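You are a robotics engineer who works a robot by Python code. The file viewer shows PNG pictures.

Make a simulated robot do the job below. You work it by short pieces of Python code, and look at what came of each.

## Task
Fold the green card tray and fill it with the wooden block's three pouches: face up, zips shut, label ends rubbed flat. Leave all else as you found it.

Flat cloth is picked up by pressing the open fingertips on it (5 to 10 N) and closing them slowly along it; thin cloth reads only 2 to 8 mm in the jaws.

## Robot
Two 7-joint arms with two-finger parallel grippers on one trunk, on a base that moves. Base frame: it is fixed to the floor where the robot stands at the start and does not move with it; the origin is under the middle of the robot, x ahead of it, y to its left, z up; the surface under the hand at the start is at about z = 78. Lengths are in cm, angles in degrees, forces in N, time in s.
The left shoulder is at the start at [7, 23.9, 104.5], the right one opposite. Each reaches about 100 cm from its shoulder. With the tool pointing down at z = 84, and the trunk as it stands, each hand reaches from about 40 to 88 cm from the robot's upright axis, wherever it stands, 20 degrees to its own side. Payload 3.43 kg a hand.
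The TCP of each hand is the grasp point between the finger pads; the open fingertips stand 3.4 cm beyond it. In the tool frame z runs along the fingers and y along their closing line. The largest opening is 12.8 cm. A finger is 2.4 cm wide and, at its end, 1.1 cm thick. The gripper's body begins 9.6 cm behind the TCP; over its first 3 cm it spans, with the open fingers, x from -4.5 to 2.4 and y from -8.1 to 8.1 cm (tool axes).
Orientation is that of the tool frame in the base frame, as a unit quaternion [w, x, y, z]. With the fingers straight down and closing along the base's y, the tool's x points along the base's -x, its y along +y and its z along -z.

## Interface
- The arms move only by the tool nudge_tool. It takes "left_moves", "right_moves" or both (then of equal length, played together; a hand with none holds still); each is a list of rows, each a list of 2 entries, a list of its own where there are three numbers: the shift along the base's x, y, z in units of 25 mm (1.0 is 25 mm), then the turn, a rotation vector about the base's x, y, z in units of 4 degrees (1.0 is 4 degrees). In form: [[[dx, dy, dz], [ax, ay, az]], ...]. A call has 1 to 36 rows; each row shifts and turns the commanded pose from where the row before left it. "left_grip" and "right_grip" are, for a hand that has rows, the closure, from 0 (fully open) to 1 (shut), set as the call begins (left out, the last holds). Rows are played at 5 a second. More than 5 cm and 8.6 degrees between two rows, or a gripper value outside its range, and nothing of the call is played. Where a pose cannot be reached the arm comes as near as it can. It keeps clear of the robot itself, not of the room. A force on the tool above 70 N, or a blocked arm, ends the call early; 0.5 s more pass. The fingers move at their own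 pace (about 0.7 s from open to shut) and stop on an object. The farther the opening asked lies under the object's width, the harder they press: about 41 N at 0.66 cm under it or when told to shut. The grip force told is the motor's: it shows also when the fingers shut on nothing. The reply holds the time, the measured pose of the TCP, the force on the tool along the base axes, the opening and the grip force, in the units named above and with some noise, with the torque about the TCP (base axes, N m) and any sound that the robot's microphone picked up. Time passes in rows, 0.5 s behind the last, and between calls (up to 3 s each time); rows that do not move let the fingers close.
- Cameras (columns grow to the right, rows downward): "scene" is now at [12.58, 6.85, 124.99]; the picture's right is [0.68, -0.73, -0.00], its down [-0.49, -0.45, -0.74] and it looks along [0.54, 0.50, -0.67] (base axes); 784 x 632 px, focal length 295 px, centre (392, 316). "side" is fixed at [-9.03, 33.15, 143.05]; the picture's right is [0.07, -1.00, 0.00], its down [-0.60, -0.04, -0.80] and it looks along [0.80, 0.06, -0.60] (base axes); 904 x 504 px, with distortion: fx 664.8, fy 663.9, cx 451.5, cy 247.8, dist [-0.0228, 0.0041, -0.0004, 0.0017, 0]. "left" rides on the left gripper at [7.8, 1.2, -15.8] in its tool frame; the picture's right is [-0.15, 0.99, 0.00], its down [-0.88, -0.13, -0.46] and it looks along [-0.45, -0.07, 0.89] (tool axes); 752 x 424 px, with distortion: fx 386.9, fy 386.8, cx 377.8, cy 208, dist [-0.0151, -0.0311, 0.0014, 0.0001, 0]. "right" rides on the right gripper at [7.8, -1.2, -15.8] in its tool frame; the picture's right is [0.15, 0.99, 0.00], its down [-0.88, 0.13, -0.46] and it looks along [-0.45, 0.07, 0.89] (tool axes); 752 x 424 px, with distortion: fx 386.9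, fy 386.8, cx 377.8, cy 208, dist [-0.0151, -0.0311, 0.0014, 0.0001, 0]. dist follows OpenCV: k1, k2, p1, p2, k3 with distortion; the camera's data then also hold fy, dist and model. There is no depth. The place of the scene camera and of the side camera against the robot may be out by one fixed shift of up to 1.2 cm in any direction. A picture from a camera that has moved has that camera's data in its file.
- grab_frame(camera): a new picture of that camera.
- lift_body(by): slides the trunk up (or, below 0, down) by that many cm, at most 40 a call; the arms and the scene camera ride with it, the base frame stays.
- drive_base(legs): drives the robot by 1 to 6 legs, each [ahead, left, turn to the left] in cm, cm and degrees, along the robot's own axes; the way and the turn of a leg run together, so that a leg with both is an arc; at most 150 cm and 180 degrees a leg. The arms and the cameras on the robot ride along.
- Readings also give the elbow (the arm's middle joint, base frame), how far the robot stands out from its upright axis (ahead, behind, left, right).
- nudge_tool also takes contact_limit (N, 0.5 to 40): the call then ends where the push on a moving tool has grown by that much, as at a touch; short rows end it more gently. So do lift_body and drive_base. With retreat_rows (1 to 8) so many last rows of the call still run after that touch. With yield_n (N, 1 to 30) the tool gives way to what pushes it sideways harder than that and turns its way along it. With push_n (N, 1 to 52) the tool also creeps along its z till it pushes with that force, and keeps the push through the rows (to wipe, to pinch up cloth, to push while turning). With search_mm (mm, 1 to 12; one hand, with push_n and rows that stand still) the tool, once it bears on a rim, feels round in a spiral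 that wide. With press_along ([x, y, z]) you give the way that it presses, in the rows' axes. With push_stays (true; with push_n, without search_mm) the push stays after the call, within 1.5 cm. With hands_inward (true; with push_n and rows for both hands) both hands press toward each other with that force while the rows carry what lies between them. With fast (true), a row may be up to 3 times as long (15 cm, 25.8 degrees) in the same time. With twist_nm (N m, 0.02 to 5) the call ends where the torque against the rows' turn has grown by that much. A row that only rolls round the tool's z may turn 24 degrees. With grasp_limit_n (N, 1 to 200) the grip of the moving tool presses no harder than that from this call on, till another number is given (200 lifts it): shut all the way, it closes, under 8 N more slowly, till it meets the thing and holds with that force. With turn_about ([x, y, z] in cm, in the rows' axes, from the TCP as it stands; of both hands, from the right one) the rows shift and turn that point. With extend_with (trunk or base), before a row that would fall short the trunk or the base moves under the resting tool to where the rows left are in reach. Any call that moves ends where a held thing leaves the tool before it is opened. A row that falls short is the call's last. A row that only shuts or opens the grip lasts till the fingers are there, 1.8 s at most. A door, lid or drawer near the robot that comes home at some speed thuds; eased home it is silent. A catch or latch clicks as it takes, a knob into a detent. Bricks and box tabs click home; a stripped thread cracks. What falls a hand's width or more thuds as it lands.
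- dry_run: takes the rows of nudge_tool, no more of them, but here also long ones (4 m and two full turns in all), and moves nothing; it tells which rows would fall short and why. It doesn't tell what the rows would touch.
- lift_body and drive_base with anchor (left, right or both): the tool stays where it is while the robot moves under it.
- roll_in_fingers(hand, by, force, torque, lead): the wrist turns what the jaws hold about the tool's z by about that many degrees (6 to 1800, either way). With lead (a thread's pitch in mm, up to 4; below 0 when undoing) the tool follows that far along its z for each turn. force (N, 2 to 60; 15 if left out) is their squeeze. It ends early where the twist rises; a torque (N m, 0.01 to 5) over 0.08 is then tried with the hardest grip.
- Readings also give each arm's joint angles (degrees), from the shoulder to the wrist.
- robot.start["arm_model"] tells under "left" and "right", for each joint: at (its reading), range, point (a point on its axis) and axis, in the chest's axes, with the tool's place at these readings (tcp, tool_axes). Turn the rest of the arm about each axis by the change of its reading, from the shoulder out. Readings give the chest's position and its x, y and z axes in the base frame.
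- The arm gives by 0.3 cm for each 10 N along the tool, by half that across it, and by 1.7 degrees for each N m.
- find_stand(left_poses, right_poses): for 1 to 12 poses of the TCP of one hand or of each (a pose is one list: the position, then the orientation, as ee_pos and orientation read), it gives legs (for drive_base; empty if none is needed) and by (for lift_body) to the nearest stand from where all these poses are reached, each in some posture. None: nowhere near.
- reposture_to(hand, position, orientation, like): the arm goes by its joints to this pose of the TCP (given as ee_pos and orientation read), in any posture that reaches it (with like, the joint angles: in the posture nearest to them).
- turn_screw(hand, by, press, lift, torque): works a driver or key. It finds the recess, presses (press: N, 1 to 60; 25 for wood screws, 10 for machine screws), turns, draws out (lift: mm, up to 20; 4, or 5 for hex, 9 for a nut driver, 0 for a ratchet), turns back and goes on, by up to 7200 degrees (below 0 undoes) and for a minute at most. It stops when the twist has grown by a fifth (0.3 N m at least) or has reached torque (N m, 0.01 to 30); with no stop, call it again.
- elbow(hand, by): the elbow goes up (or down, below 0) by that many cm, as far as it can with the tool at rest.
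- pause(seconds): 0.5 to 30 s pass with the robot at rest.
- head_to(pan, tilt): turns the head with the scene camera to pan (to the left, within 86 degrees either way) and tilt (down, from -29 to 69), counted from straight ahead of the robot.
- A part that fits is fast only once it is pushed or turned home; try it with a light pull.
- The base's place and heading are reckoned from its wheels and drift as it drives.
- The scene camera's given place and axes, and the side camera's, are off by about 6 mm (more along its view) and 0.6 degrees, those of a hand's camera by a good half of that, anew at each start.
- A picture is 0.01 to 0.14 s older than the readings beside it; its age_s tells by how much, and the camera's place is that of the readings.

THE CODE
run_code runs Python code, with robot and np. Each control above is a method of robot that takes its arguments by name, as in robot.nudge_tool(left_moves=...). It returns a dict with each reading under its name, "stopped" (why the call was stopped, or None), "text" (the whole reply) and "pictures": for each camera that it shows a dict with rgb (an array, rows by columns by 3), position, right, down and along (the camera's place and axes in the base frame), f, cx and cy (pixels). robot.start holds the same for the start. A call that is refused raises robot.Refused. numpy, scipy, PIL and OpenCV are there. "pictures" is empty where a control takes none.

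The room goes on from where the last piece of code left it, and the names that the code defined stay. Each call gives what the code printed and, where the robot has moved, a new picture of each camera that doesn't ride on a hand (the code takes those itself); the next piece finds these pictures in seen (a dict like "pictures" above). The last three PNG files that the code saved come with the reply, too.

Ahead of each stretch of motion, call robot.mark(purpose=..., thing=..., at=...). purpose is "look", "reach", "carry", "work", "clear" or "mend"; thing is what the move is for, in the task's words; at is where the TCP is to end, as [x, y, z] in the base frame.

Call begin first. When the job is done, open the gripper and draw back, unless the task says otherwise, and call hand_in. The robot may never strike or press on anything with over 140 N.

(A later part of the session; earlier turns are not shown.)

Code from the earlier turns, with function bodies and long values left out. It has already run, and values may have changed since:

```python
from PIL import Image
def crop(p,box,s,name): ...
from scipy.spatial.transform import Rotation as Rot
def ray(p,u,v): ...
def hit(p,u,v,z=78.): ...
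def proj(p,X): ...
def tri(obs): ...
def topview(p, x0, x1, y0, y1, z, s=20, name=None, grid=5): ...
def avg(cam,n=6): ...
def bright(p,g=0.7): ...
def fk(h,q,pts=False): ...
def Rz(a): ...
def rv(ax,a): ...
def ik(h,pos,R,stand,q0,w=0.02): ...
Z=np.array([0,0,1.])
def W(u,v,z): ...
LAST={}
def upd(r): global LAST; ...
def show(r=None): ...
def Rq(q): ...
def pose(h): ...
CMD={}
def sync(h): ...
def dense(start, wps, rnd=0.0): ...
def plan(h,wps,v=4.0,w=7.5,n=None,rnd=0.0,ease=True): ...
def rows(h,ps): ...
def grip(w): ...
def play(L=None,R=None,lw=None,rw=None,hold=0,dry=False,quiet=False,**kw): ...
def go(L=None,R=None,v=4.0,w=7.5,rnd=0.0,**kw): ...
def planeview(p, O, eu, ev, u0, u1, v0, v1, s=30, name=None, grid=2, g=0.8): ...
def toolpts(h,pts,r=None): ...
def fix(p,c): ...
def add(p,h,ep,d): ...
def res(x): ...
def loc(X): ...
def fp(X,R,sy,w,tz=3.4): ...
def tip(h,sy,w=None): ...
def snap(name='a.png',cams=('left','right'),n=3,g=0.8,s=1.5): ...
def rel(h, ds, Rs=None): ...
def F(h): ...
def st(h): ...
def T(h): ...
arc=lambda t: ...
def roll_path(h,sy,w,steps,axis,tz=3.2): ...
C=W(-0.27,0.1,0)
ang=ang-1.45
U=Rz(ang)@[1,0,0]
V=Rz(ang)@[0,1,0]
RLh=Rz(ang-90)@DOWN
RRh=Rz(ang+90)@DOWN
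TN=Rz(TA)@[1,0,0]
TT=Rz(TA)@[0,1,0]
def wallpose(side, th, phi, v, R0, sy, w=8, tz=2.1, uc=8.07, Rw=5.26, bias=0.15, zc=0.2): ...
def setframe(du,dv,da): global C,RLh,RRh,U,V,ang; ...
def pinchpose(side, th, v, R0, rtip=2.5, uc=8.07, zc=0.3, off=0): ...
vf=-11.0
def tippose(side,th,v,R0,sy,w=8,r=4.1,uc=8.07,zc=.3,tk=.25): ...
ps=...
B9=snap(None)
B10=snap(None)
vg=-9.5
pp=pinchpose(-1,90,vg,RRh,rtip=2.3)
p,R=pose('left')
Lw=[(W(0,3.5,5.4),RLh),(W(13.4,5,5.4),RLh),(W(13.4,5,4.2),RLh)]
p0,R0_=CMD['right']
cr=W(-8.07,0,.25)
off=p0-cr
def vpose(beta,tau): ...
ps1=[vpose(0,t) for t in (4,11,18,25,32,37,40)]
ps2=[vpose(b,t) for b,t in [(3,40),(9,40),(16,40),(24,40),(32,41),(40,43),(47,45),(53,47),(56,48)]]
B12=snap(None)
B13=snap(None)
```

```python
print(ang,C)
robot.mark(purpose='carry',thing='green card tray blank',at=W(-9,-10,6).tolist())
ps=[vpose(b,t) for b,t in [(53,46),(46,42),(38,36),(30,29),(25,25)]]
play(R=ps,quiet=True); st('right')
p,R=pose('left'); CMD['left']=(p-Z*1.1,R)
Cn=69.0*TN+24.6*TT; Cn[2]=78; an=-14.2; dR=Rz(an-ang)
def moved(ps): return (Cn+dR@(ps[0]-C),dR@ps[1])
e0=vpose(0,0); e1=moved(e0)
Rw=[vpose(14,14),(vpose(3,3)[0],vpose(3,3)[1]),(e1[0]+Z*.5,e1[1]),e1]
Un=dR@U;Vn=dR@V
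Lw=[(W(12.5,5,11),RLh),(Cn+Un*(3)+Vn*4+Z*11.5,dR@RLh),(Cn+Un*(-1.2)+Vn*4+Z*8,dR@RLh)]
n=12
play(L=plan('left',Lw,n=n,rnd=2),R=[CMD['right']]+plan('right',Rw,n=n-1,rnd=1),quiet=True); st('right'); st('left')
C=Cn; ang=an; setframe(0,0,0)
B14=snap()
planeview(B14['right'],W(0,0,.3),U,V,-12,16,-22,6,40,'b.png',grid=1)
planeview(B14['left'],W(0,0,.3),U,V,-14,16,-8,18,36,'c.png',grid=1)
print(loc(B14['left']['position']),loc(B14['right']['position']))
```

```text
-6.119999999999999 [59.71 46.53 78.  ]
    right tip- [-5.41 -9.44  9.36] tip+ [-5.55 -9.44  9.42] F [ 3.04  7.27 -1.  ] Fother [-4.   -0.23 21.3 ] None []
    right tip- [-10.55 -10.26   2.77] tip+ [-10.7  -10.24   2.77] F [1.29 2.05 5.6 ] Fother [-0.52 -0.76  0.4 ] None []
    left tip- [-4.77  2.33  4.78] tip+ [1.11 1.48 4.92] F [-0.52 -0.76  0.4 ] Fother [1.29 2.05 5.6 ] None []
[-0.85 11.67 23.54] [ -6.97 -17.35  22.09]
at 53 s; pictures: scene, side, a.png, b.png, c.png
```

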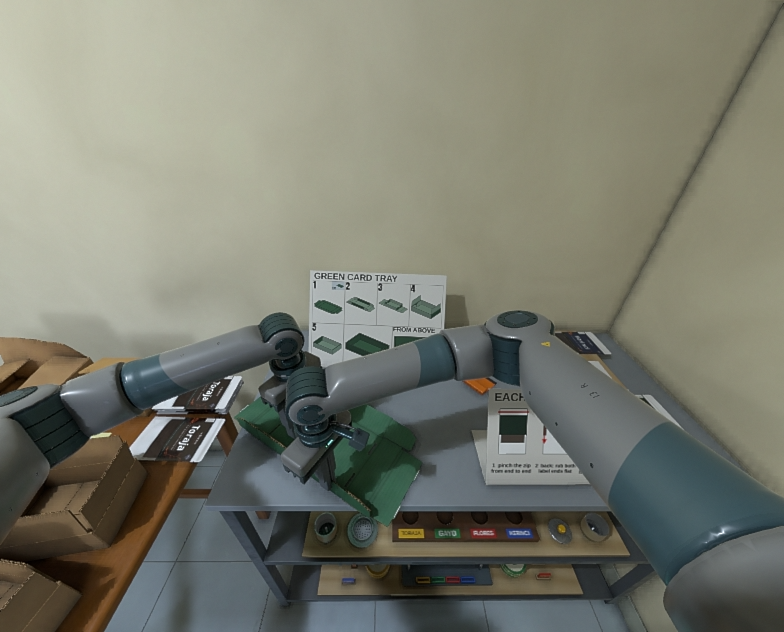

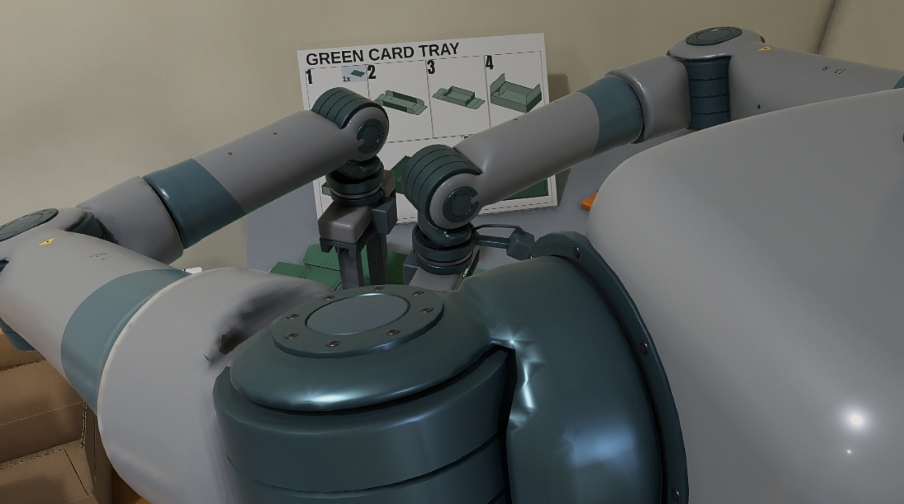

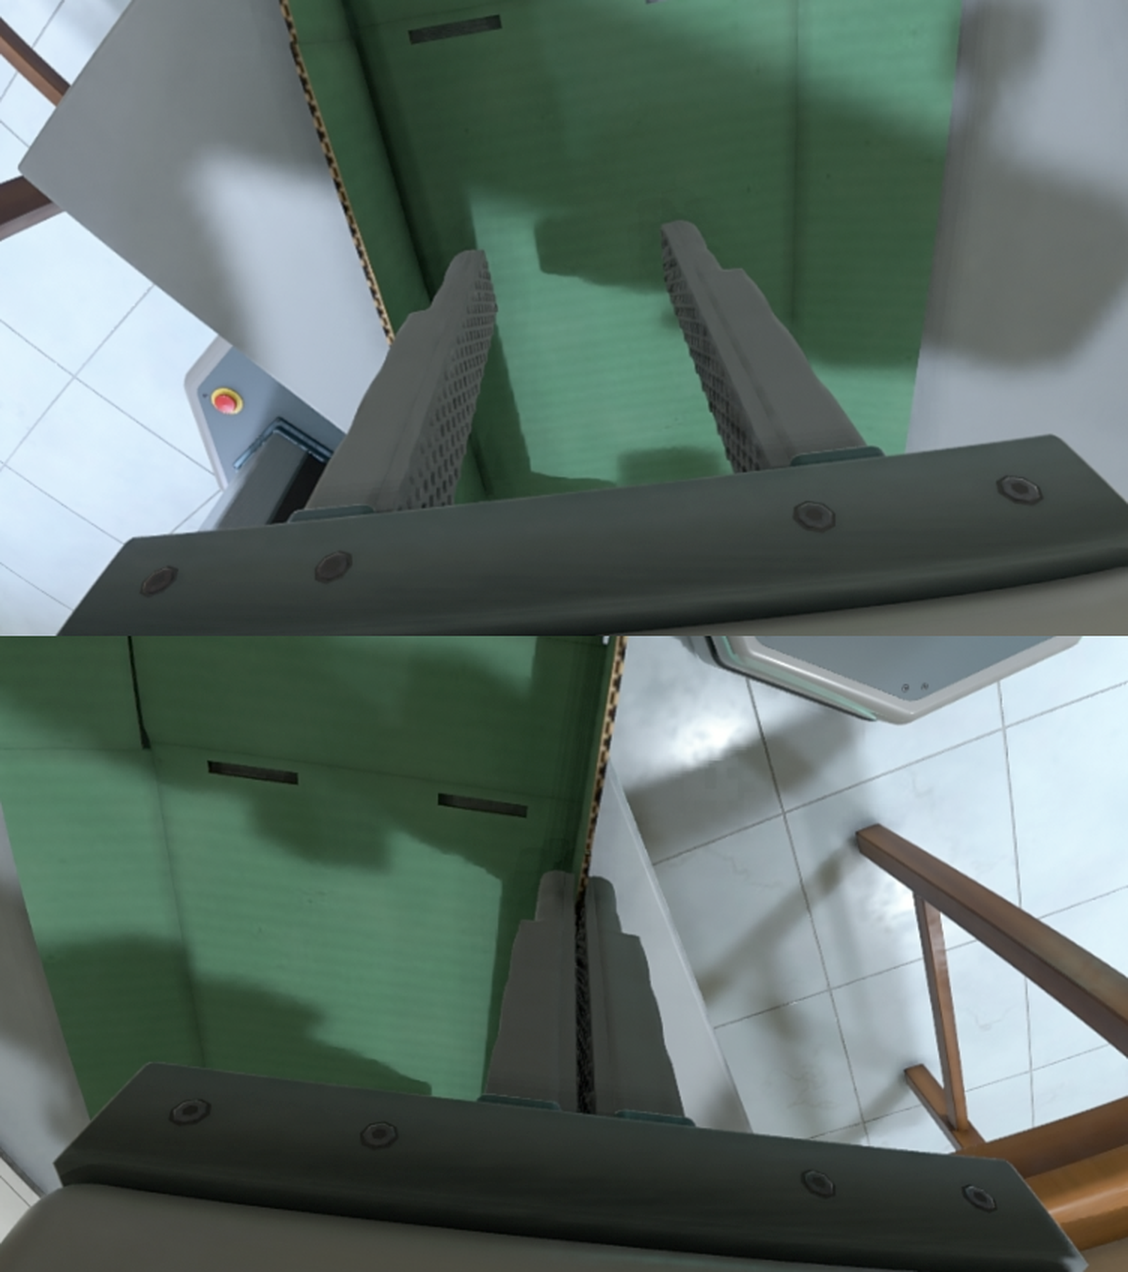

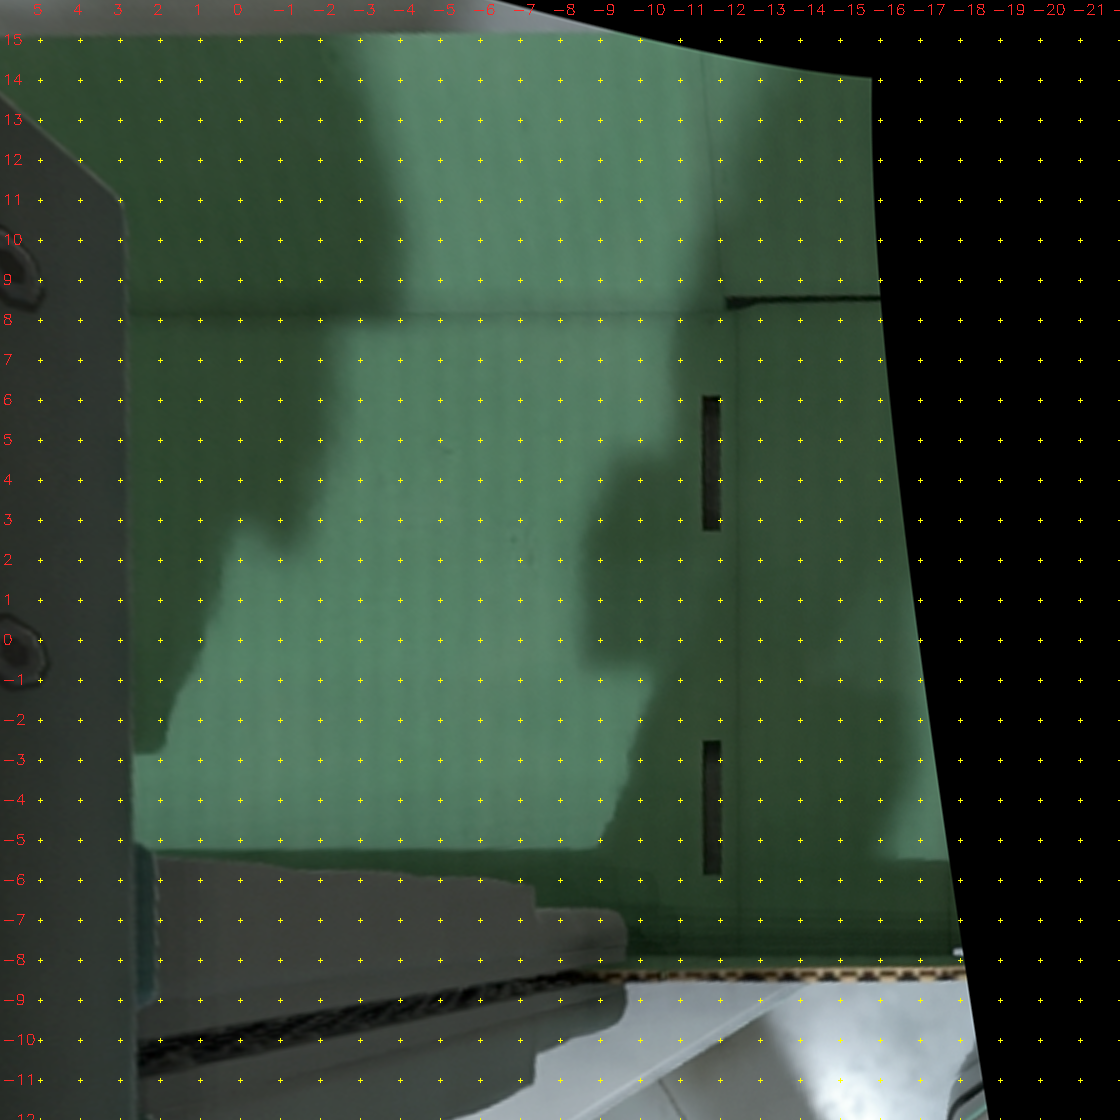

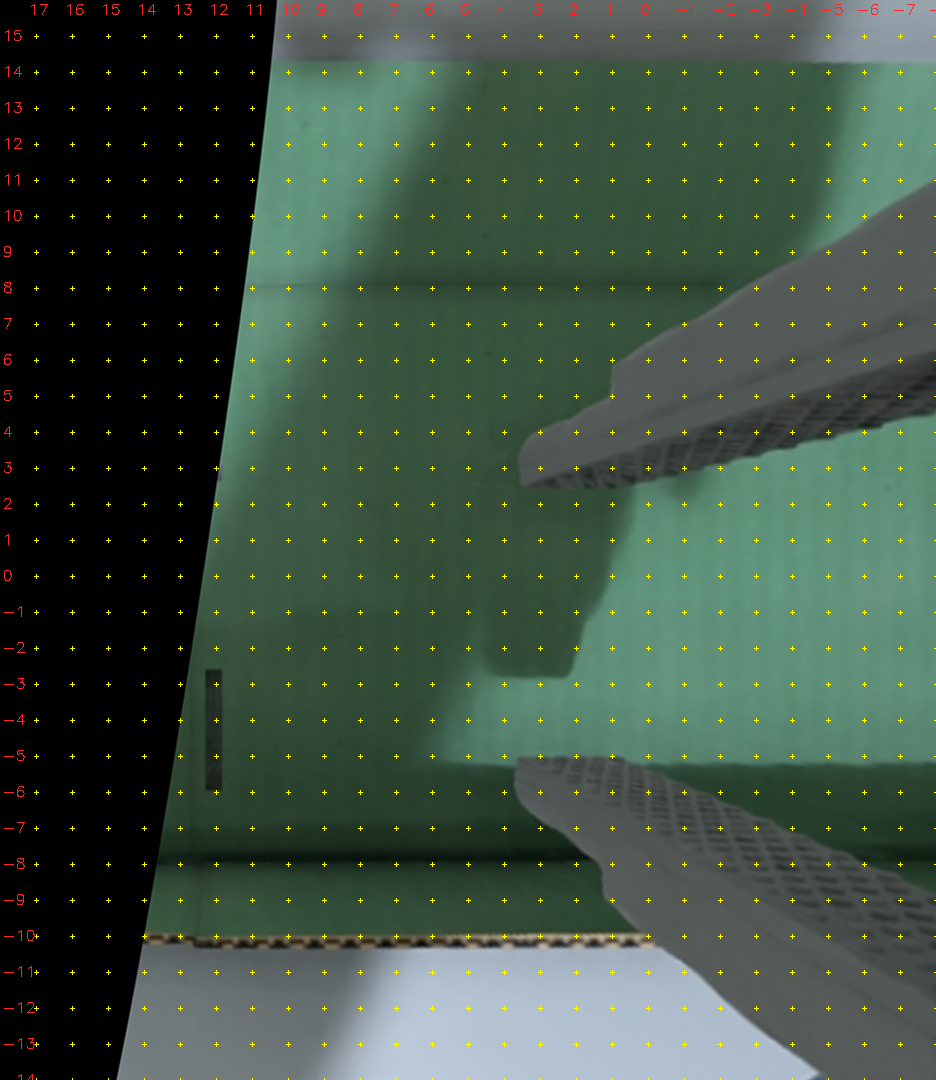

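```python
setframe(.05,.15,0)
sync('left')
robot.mark(purpose='work',thing='green card tray: hold its base down',at=W(-1.2,3.5,3.7).tolist())
go(L=[(W(-1.2,3.5,4.0),RLh)],v=2.2,quiet=True)
play(L=[CMD['left']]*4,push_n=30,push_stays=True,quiet=True); st('left')
sync('right'); vf=-9.8
Rfar=rv(V,30)@RRh
Rw=[(W(-8.2,-9.8,10.8),RRh),fp(W(11,vf,7),rv(V,15)@RRh,-1,7),fp(W(14.8,vf,3.6),Rfar,-1,7),fp(W(13.0,vf,.85),Rfar,-1,7)]
robot.mark(purpose='reach',thing='green card tray: far long wall',at=Rw[-1][0].tolist())
ps=[CMD['right']]+plan('right',Rw,3.2,7,None,1.5)
play(R=ps,dry=True)
play(R=ps,rw=7,quiet=True); st('right')
B15=snap()
planeview(B15['left'],W(0,0,5.55),U,V,-14,2,-8,18,36,'c.png',grid=1);
```

```text
left tip- [-3.98  3.56  0.16] tip+ [2.01 3.54 0.18] F [-4.85 -0.81 30.7 ] Fother [2.44 4.64 3.9 ] None []
every row is in reach
    right tip- [ 12.78 -10.09   0.82] tip+ [  6.76 -10.1    4.4 ] F [ 0.07 -0.29  0.2 ] Fother [-4.87 -1.13 29.9 ] None []
at 59 s; pictures: scene, side, a.png, c.png
```

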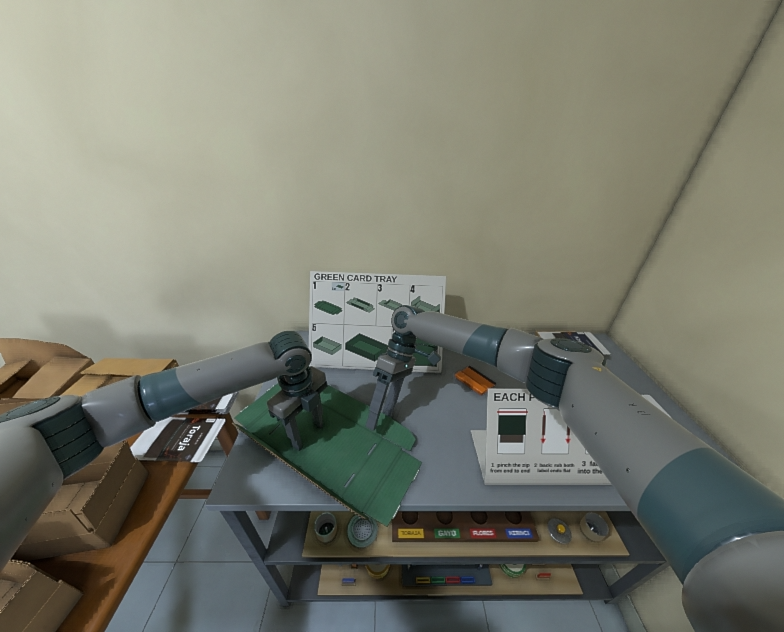

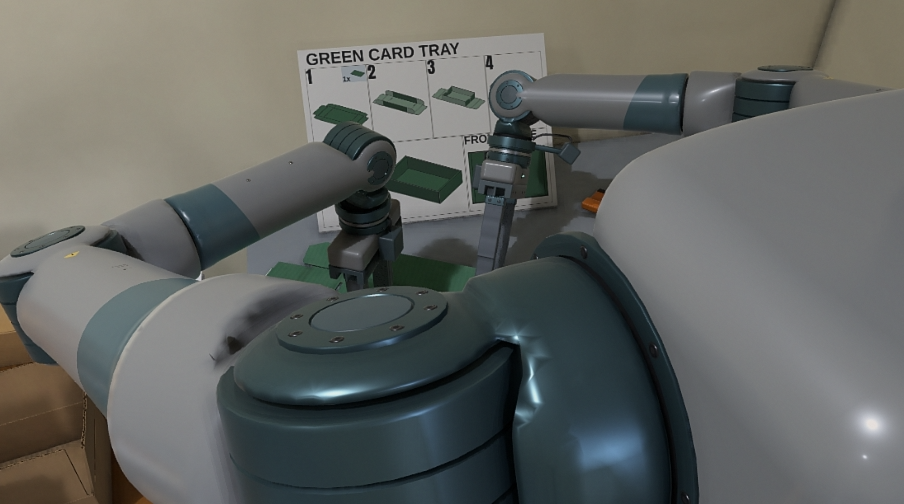

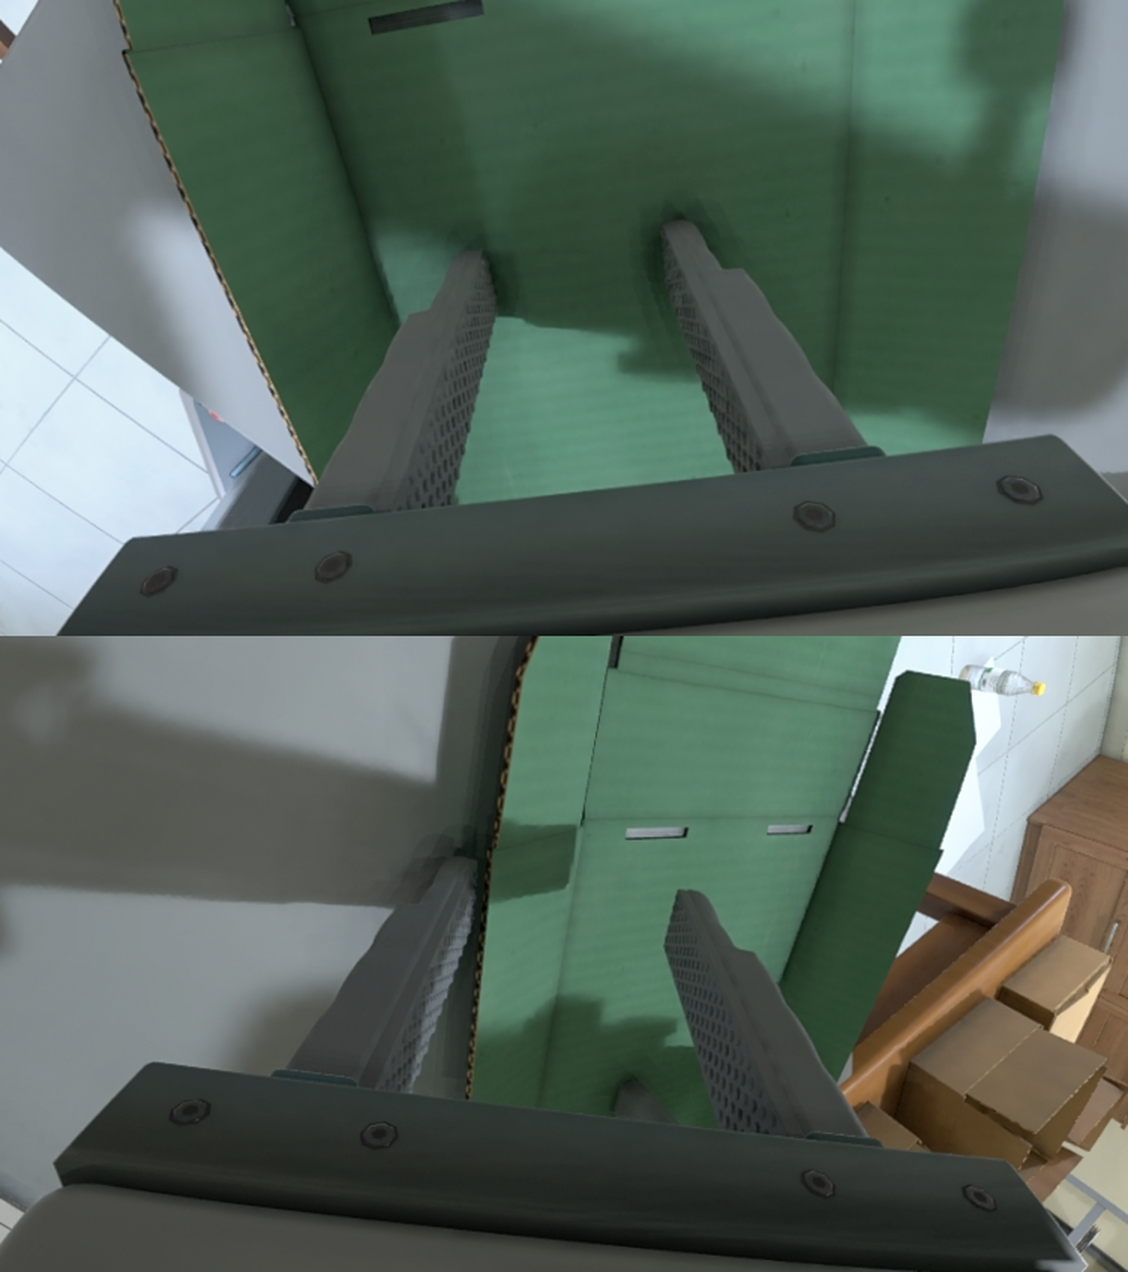

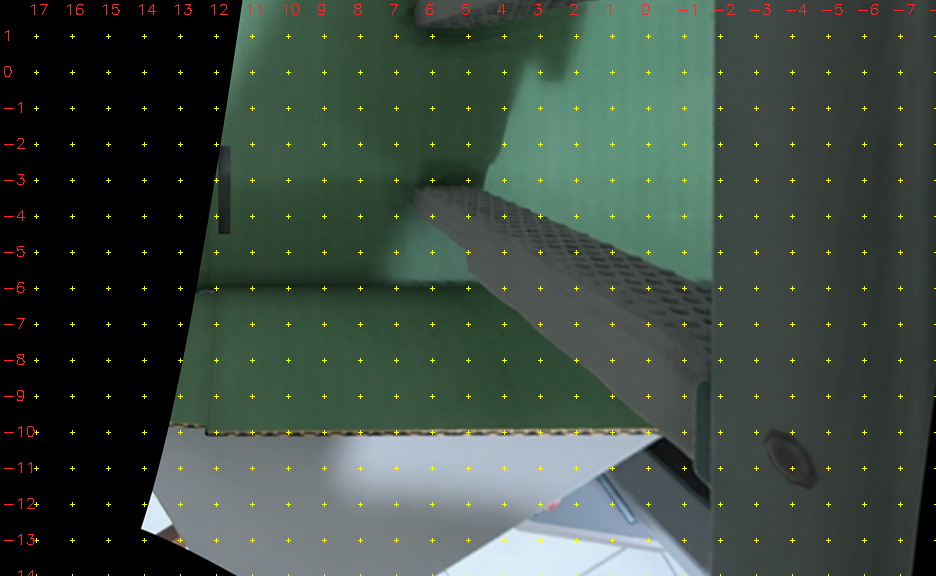

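```python
robot.mark(purpose='work',thing='green card tray: hold its base down',at=W(0,3.5,3.7).tolist())
p,R=pose('left'); CMD['left']=(p-Z*1.5,R)
play(L=[(W(-1,3.5,3.7),RLh),(W(-.6,3.5,4.5),RLh),(W(-.2,3.5,4.5),RLh)],quiet=True)
play(L=[(W(-.2,3.5,4.4),RLh),(W(-.2,3.5,4.0),RLh)],lw=0.5,quiet=True); st('left')
play(L=[CMD['left']]*5,push_n=35,push_stays=True,quiet=True); st('left')
sync('right')
robot.mark(purpose='work',thing='green card tray: fold the far long wall',at=tippose(1,165,vf,RRh,-1,w=7)[0].tolist())
seq=[(25,30,1.9),(32,30,1.8),(42,30,1.8),(54,27,1.8),(64,21,1.9),(74,14,2.0),(84,7,2.0),(94,0,2.0)]
ps=[wallpose(1,t,p,vf,RRh,-1,w=7,tz=z,bias=.1) for t,p,z in seq]+[tippose(1,t,vf,RRh,-1,w=7,r=4.0) for t in (106,118,130,142,153,162,168)]
play(R=ps,hold=2,quiet=True); st('right')
B16=snap()
```

```text
left tip- [-0.5   3.52  0.83] tip+ [0.02 3.52 0.83] F [-0.27 -0.17 -0.8 ] Fother [ 0.22  0.36 -0.1 ] None []
    left tip- [-0.44  3.38  0.29] tip+ [0.08 3.38 0.29] F [-8.27 -1.16 37.7 ] Fother [0.75 0.29 0.4 ] None []
    right tip- [ 4.81 -9.86  2.43] tip+ [-2.3  -9.81  2.12] F [ 8.21 -5.97 19.8 ] Fother [-8.69  1.72 34.7 ] None []
at 68 s; pictures: scene, side, a.png
```

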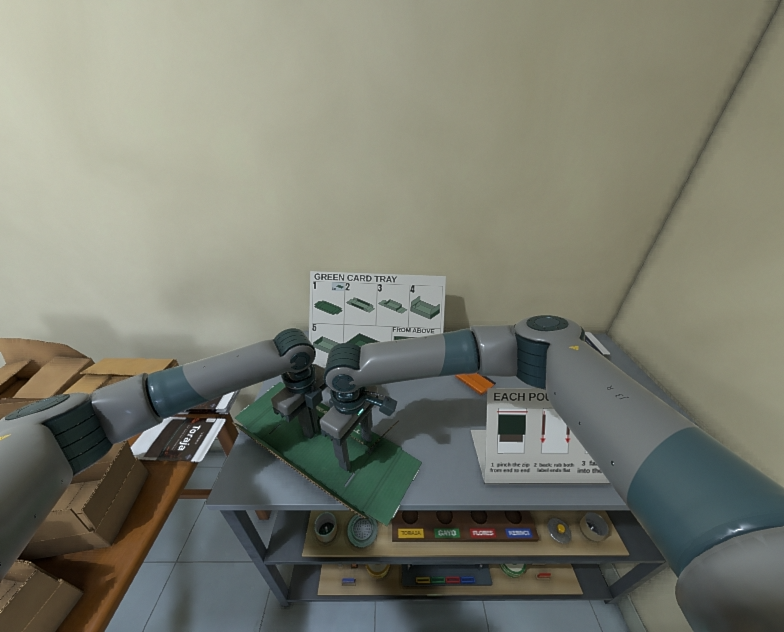

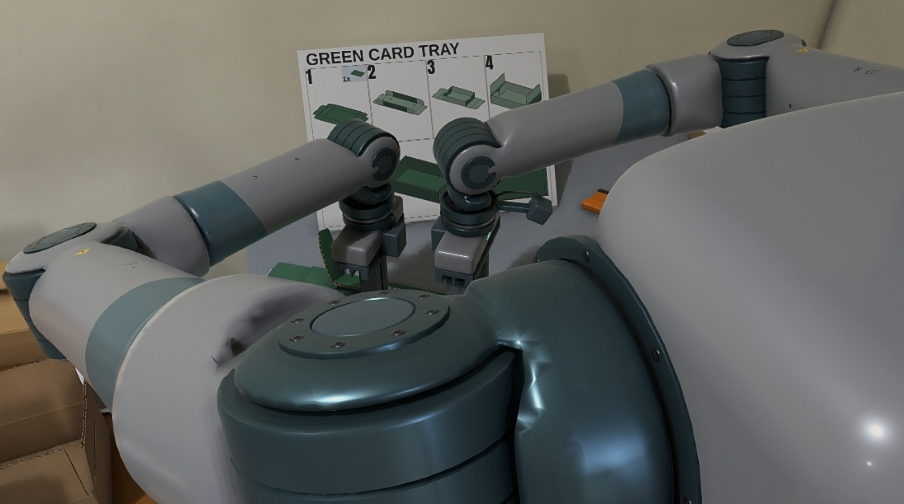

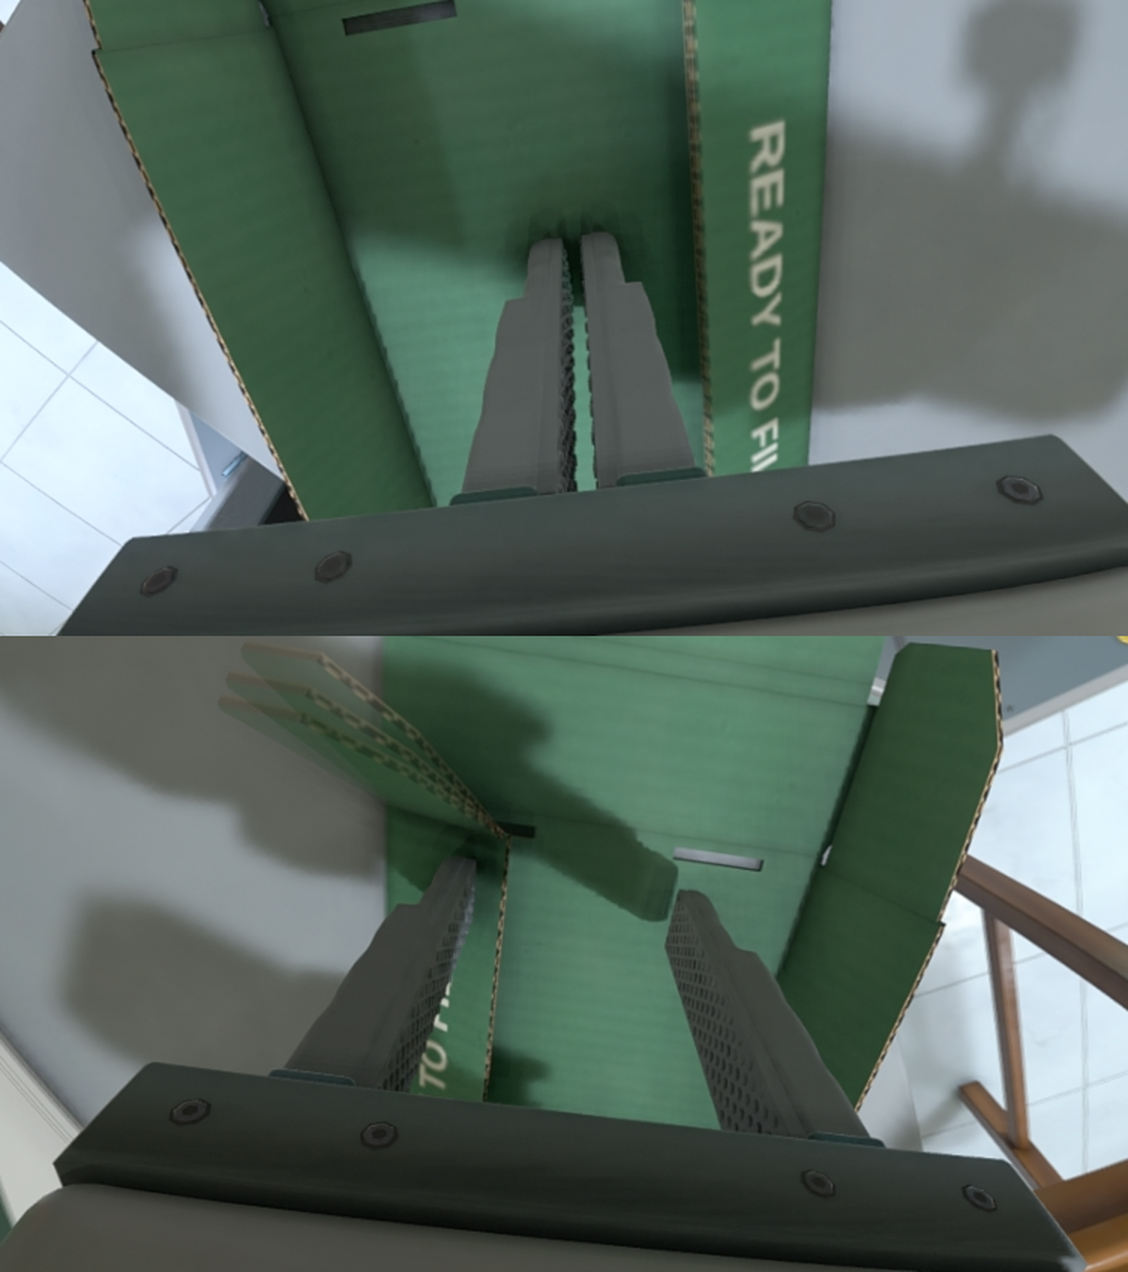

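```python
robot.mark(purpose='clear',thing='green card tray: far long wall',at=tippose(1,60,vf,RRh,-1,w=7)[0].tolist())
ps=[tippose(1,t,vf,RRh,-1,w=7,r=r) for t,r in ((150,4),(135,4),(118,4.1),(100,4.2),(84,4.4),(70,4.8))]+[fp(W(11,vf,6.5),RRh,-1,7)]
play(R=ps,hold=1,quiet=True); st('right')
B17=snap()
planeview(B17['left'],W(0,0,5.55),U,V,-14,14,-8,18,36,'c.png',grid=1);
crop(bright(seen['scene']),(200,330,450,540),5,'b.png')
```

```text
right tip- [10.75 -9.87  6.33] tip+ [ 3.74 -9.86  6.31] F [-1.72 -0.13  0.1 ] Fother [-8.69  0.9  34.  ] None []
at 71 s; pictures: scene, side, a.png, c.png, b.png
```

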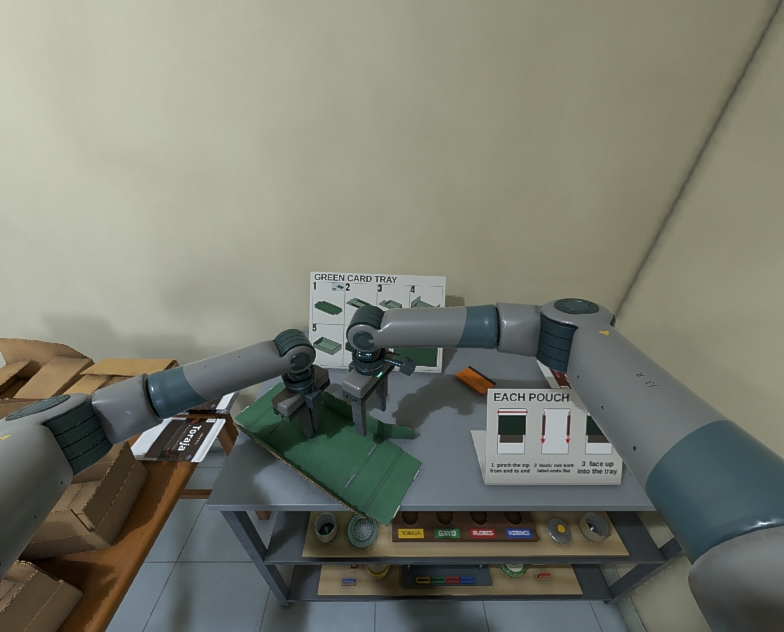

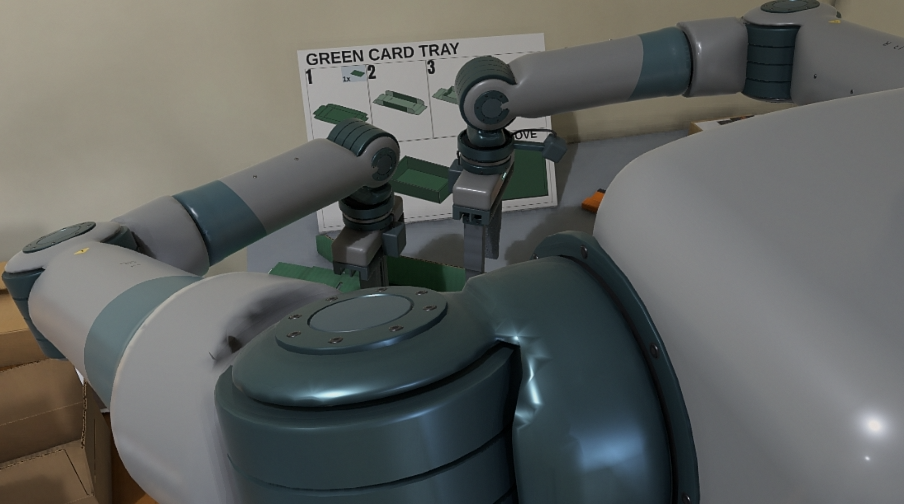

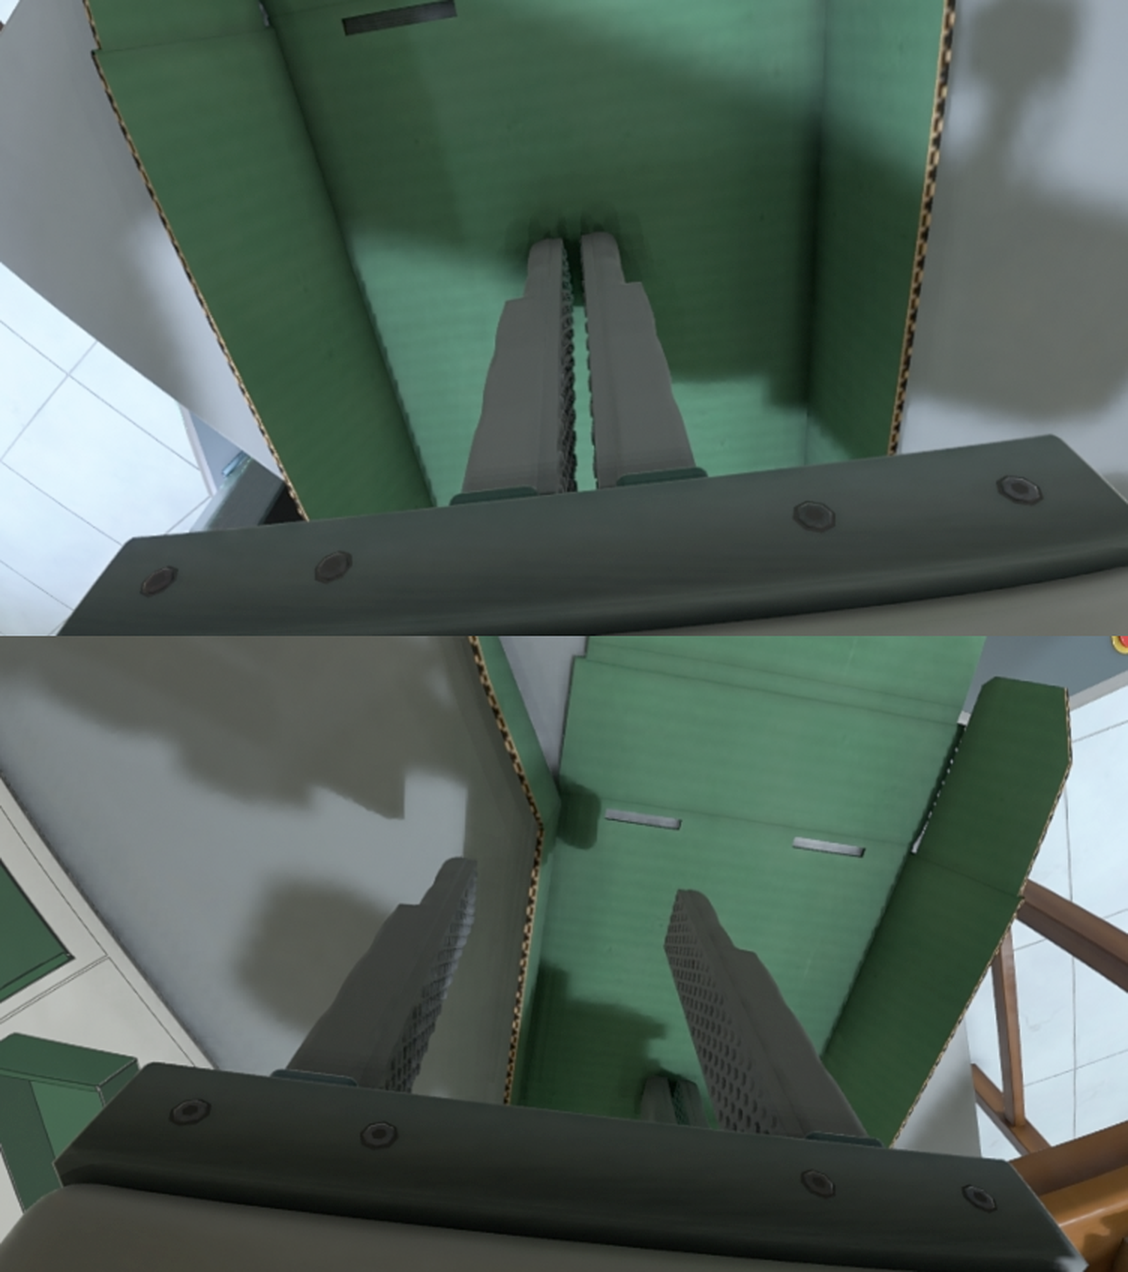

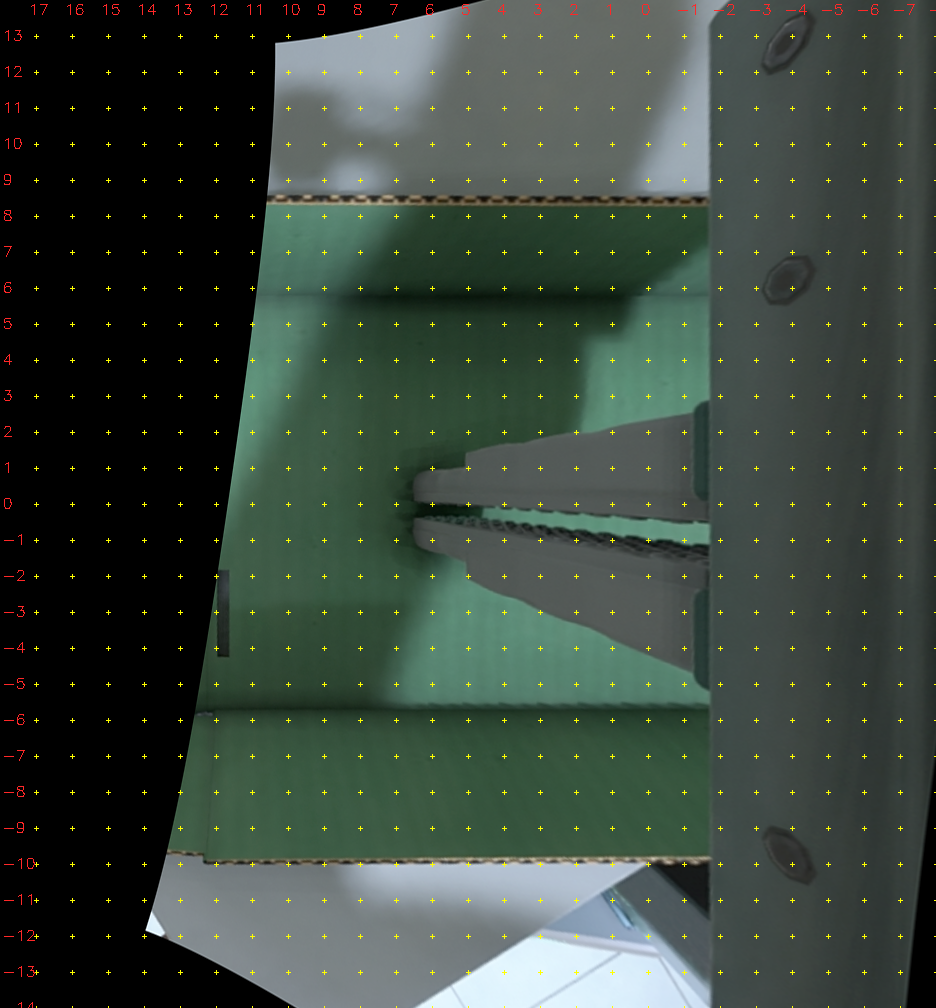

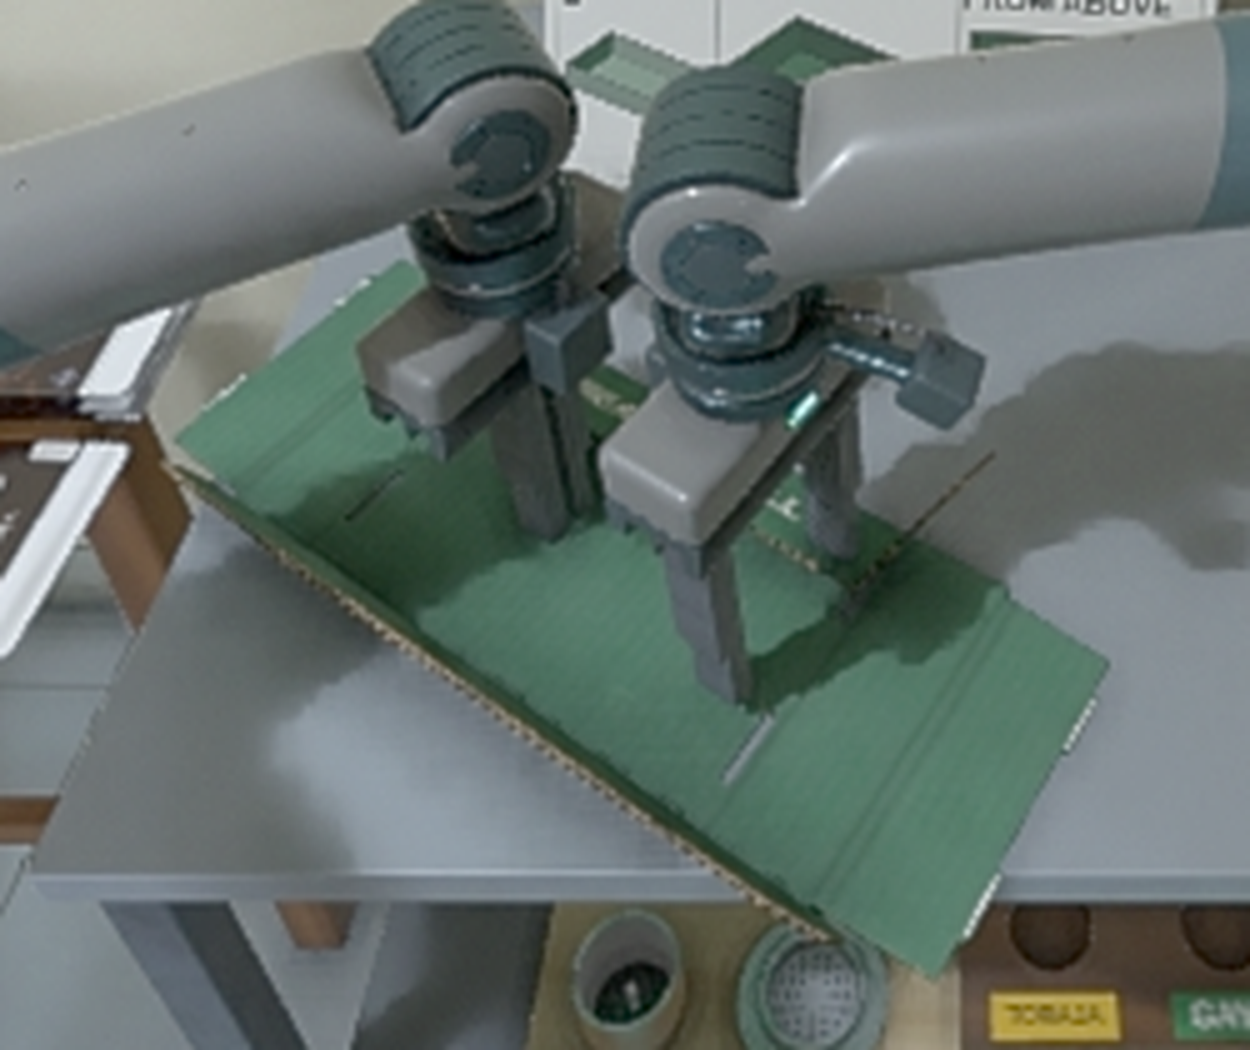

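```python
def wang(side,h,sy):
    l=loc(tip(h,sy)); a=side*l[0]-8.07; b=l[2]-.3; r=np.hypot(a,b)
    return np.degrees(np.arctan2(b,a)+np.arcsin(.25/r))
sync('right')
robot.mark(purpose='work',thing='green card tray: fold the near long wall',at=tippose(-1,145,vf,RRh,1,w=7)[0].tolist())
ps=plan('right',[fp(W(2,vf,7),RRh,1,7),fp(W(-11.6,vf,6.8),RRh,1,7),fp(W(-11.2,vf,3.8),RRh,1,7)],3.2,7,None,1.2)
ps+=[wallpose(-1,t,0,vf,RRh,1,w=7,tz=2.0,bias=.1) for t in (68,80,93)]+[tippose(-1,t,vf,RRh,1,w=7,r=4.0) for t in (106,118,130,138,143)]
play(R=ps,hold=1,quiet=True); st('right'); print(wang(-1,'right',1))
B18=snap()
```

```text
right tip- [ 2.19 -9.6   3.28] tip+ [-4.88 -9.6   3.38] F [-4.68  1.39  4.5 ] Fother [-5.89 -0.77 34.7 ] None []
139.23734132671783
at 75 s; pictures: scene, side, a.png
```

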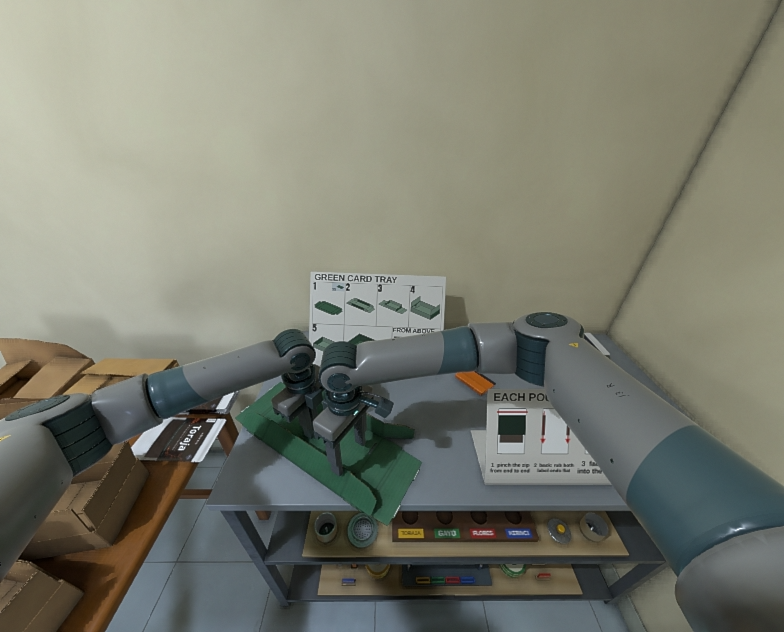

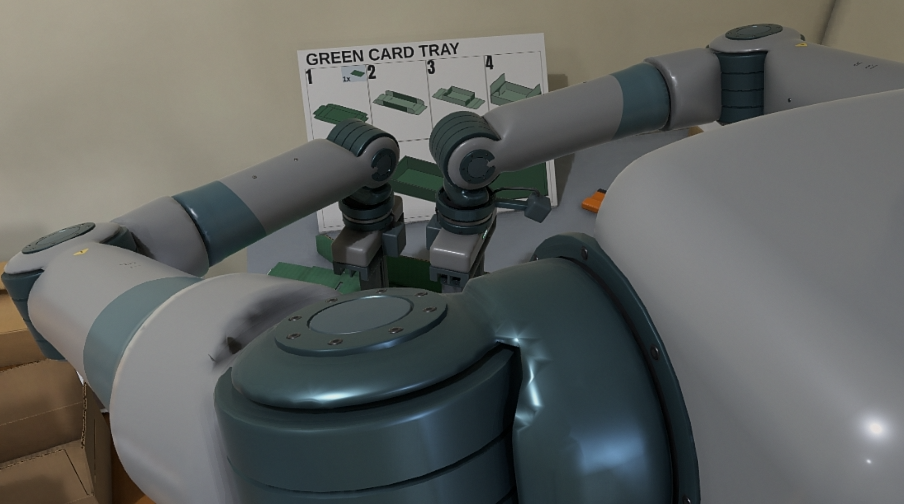

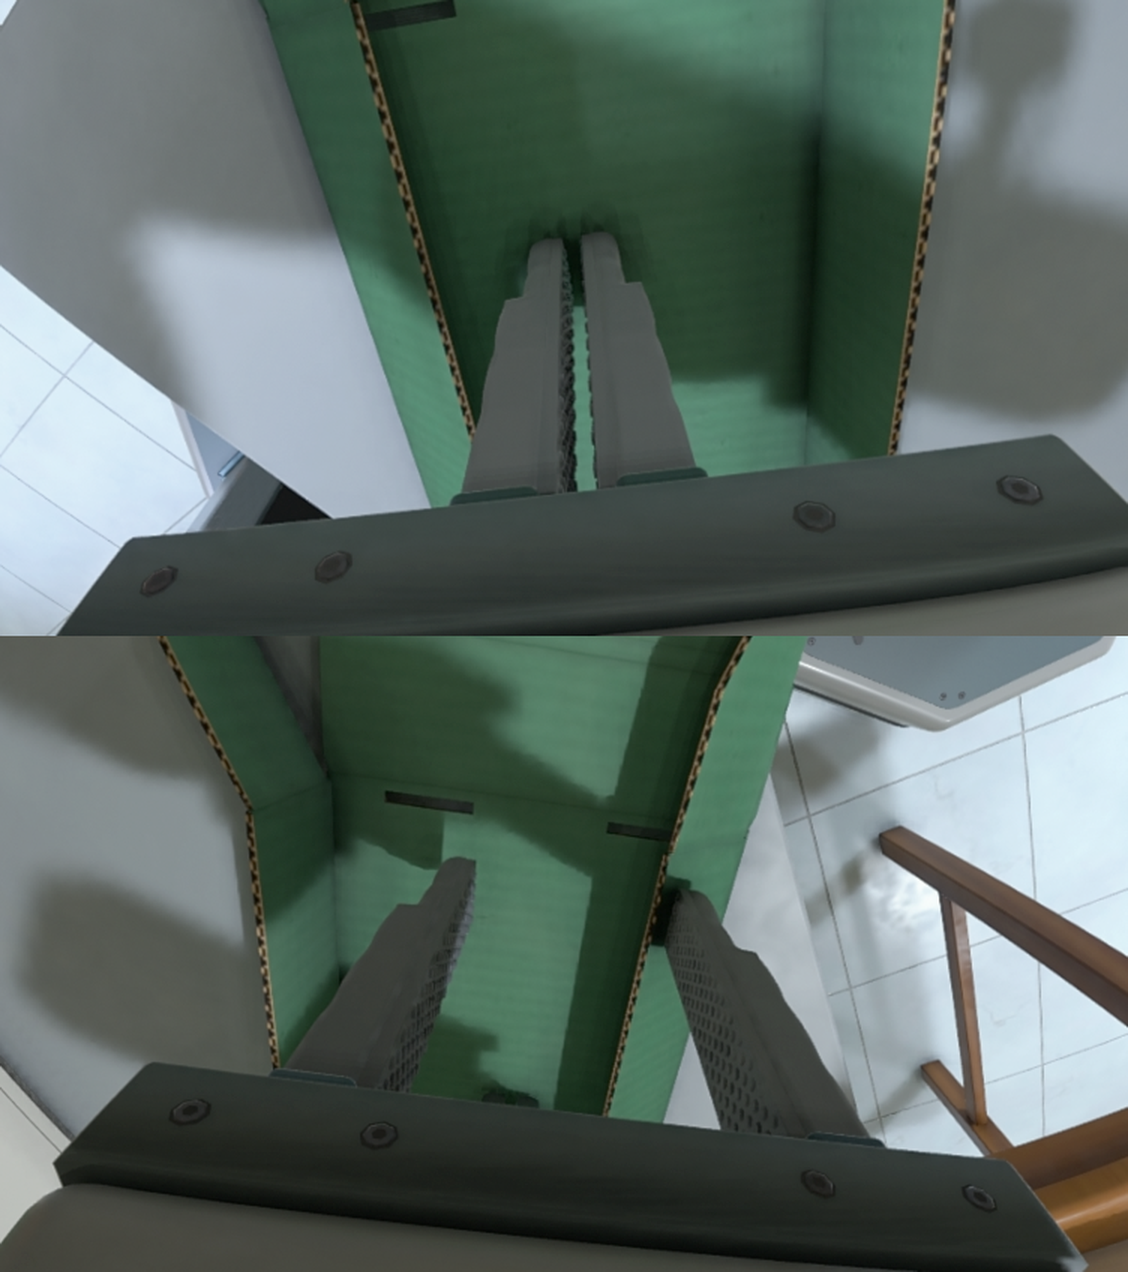

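```python
play(R=[tippose(-1,t,vf,RRh,1,w=7,r=4.0) for t in (146,148)],quiet=True); st('right'); print(wang(-1,'right',1))
B18=snap(None,n=1)
robot.mark(purpose='clear',thing='green card tray: near long wall',at=fp(W(-11,vf,4.2),RRh,1,7)[0].tolist())
ps=[tippose(-1,t,vf,RRh,1,w=7,r=r) for t,r in ((138,4),(120,4.1),(100,4.2),(80,4.3))]+[fp(W(-10.8,vf-.5,4.2),RRh,1,7)]
play(R=ps,quiet=True); st('right')
B19=snap(None)
Image.fromarray(np.vstack([np.hstack([bright(B[c])['rgb'] for c in ('left','right')]) for B in (B18,B19)])).save('a.png')
planeview(B19['left'],W(0,0,5.55),U,V,-14,14,-8,18,36,'c.png',grid=1);
def scene(box,s=5,name='b.png'):
    p=avg('scene',3); crop(bright(p,.8),box,s,name); return p
sc=scene((200,330,450,540))
```

```text
right tip- [ 2.27 -9.64  3.15] tip+ [-4.8  -9.63  3.25] F [-4.27 -0.25  7.5 ] Fother [-5.    0.59 35.4 ] None []
141.20187168136522
    right tip- [ -3.41 -10.26   4.32] tip+ [-10.43 -10.24   4.3 ] F [ 0.46 -0.19 -0.9 ] Fother [-6.77 -0.58 35.4 ] None []
at 77 s; pictures: scene, side, a.png, c.png, b.png
```

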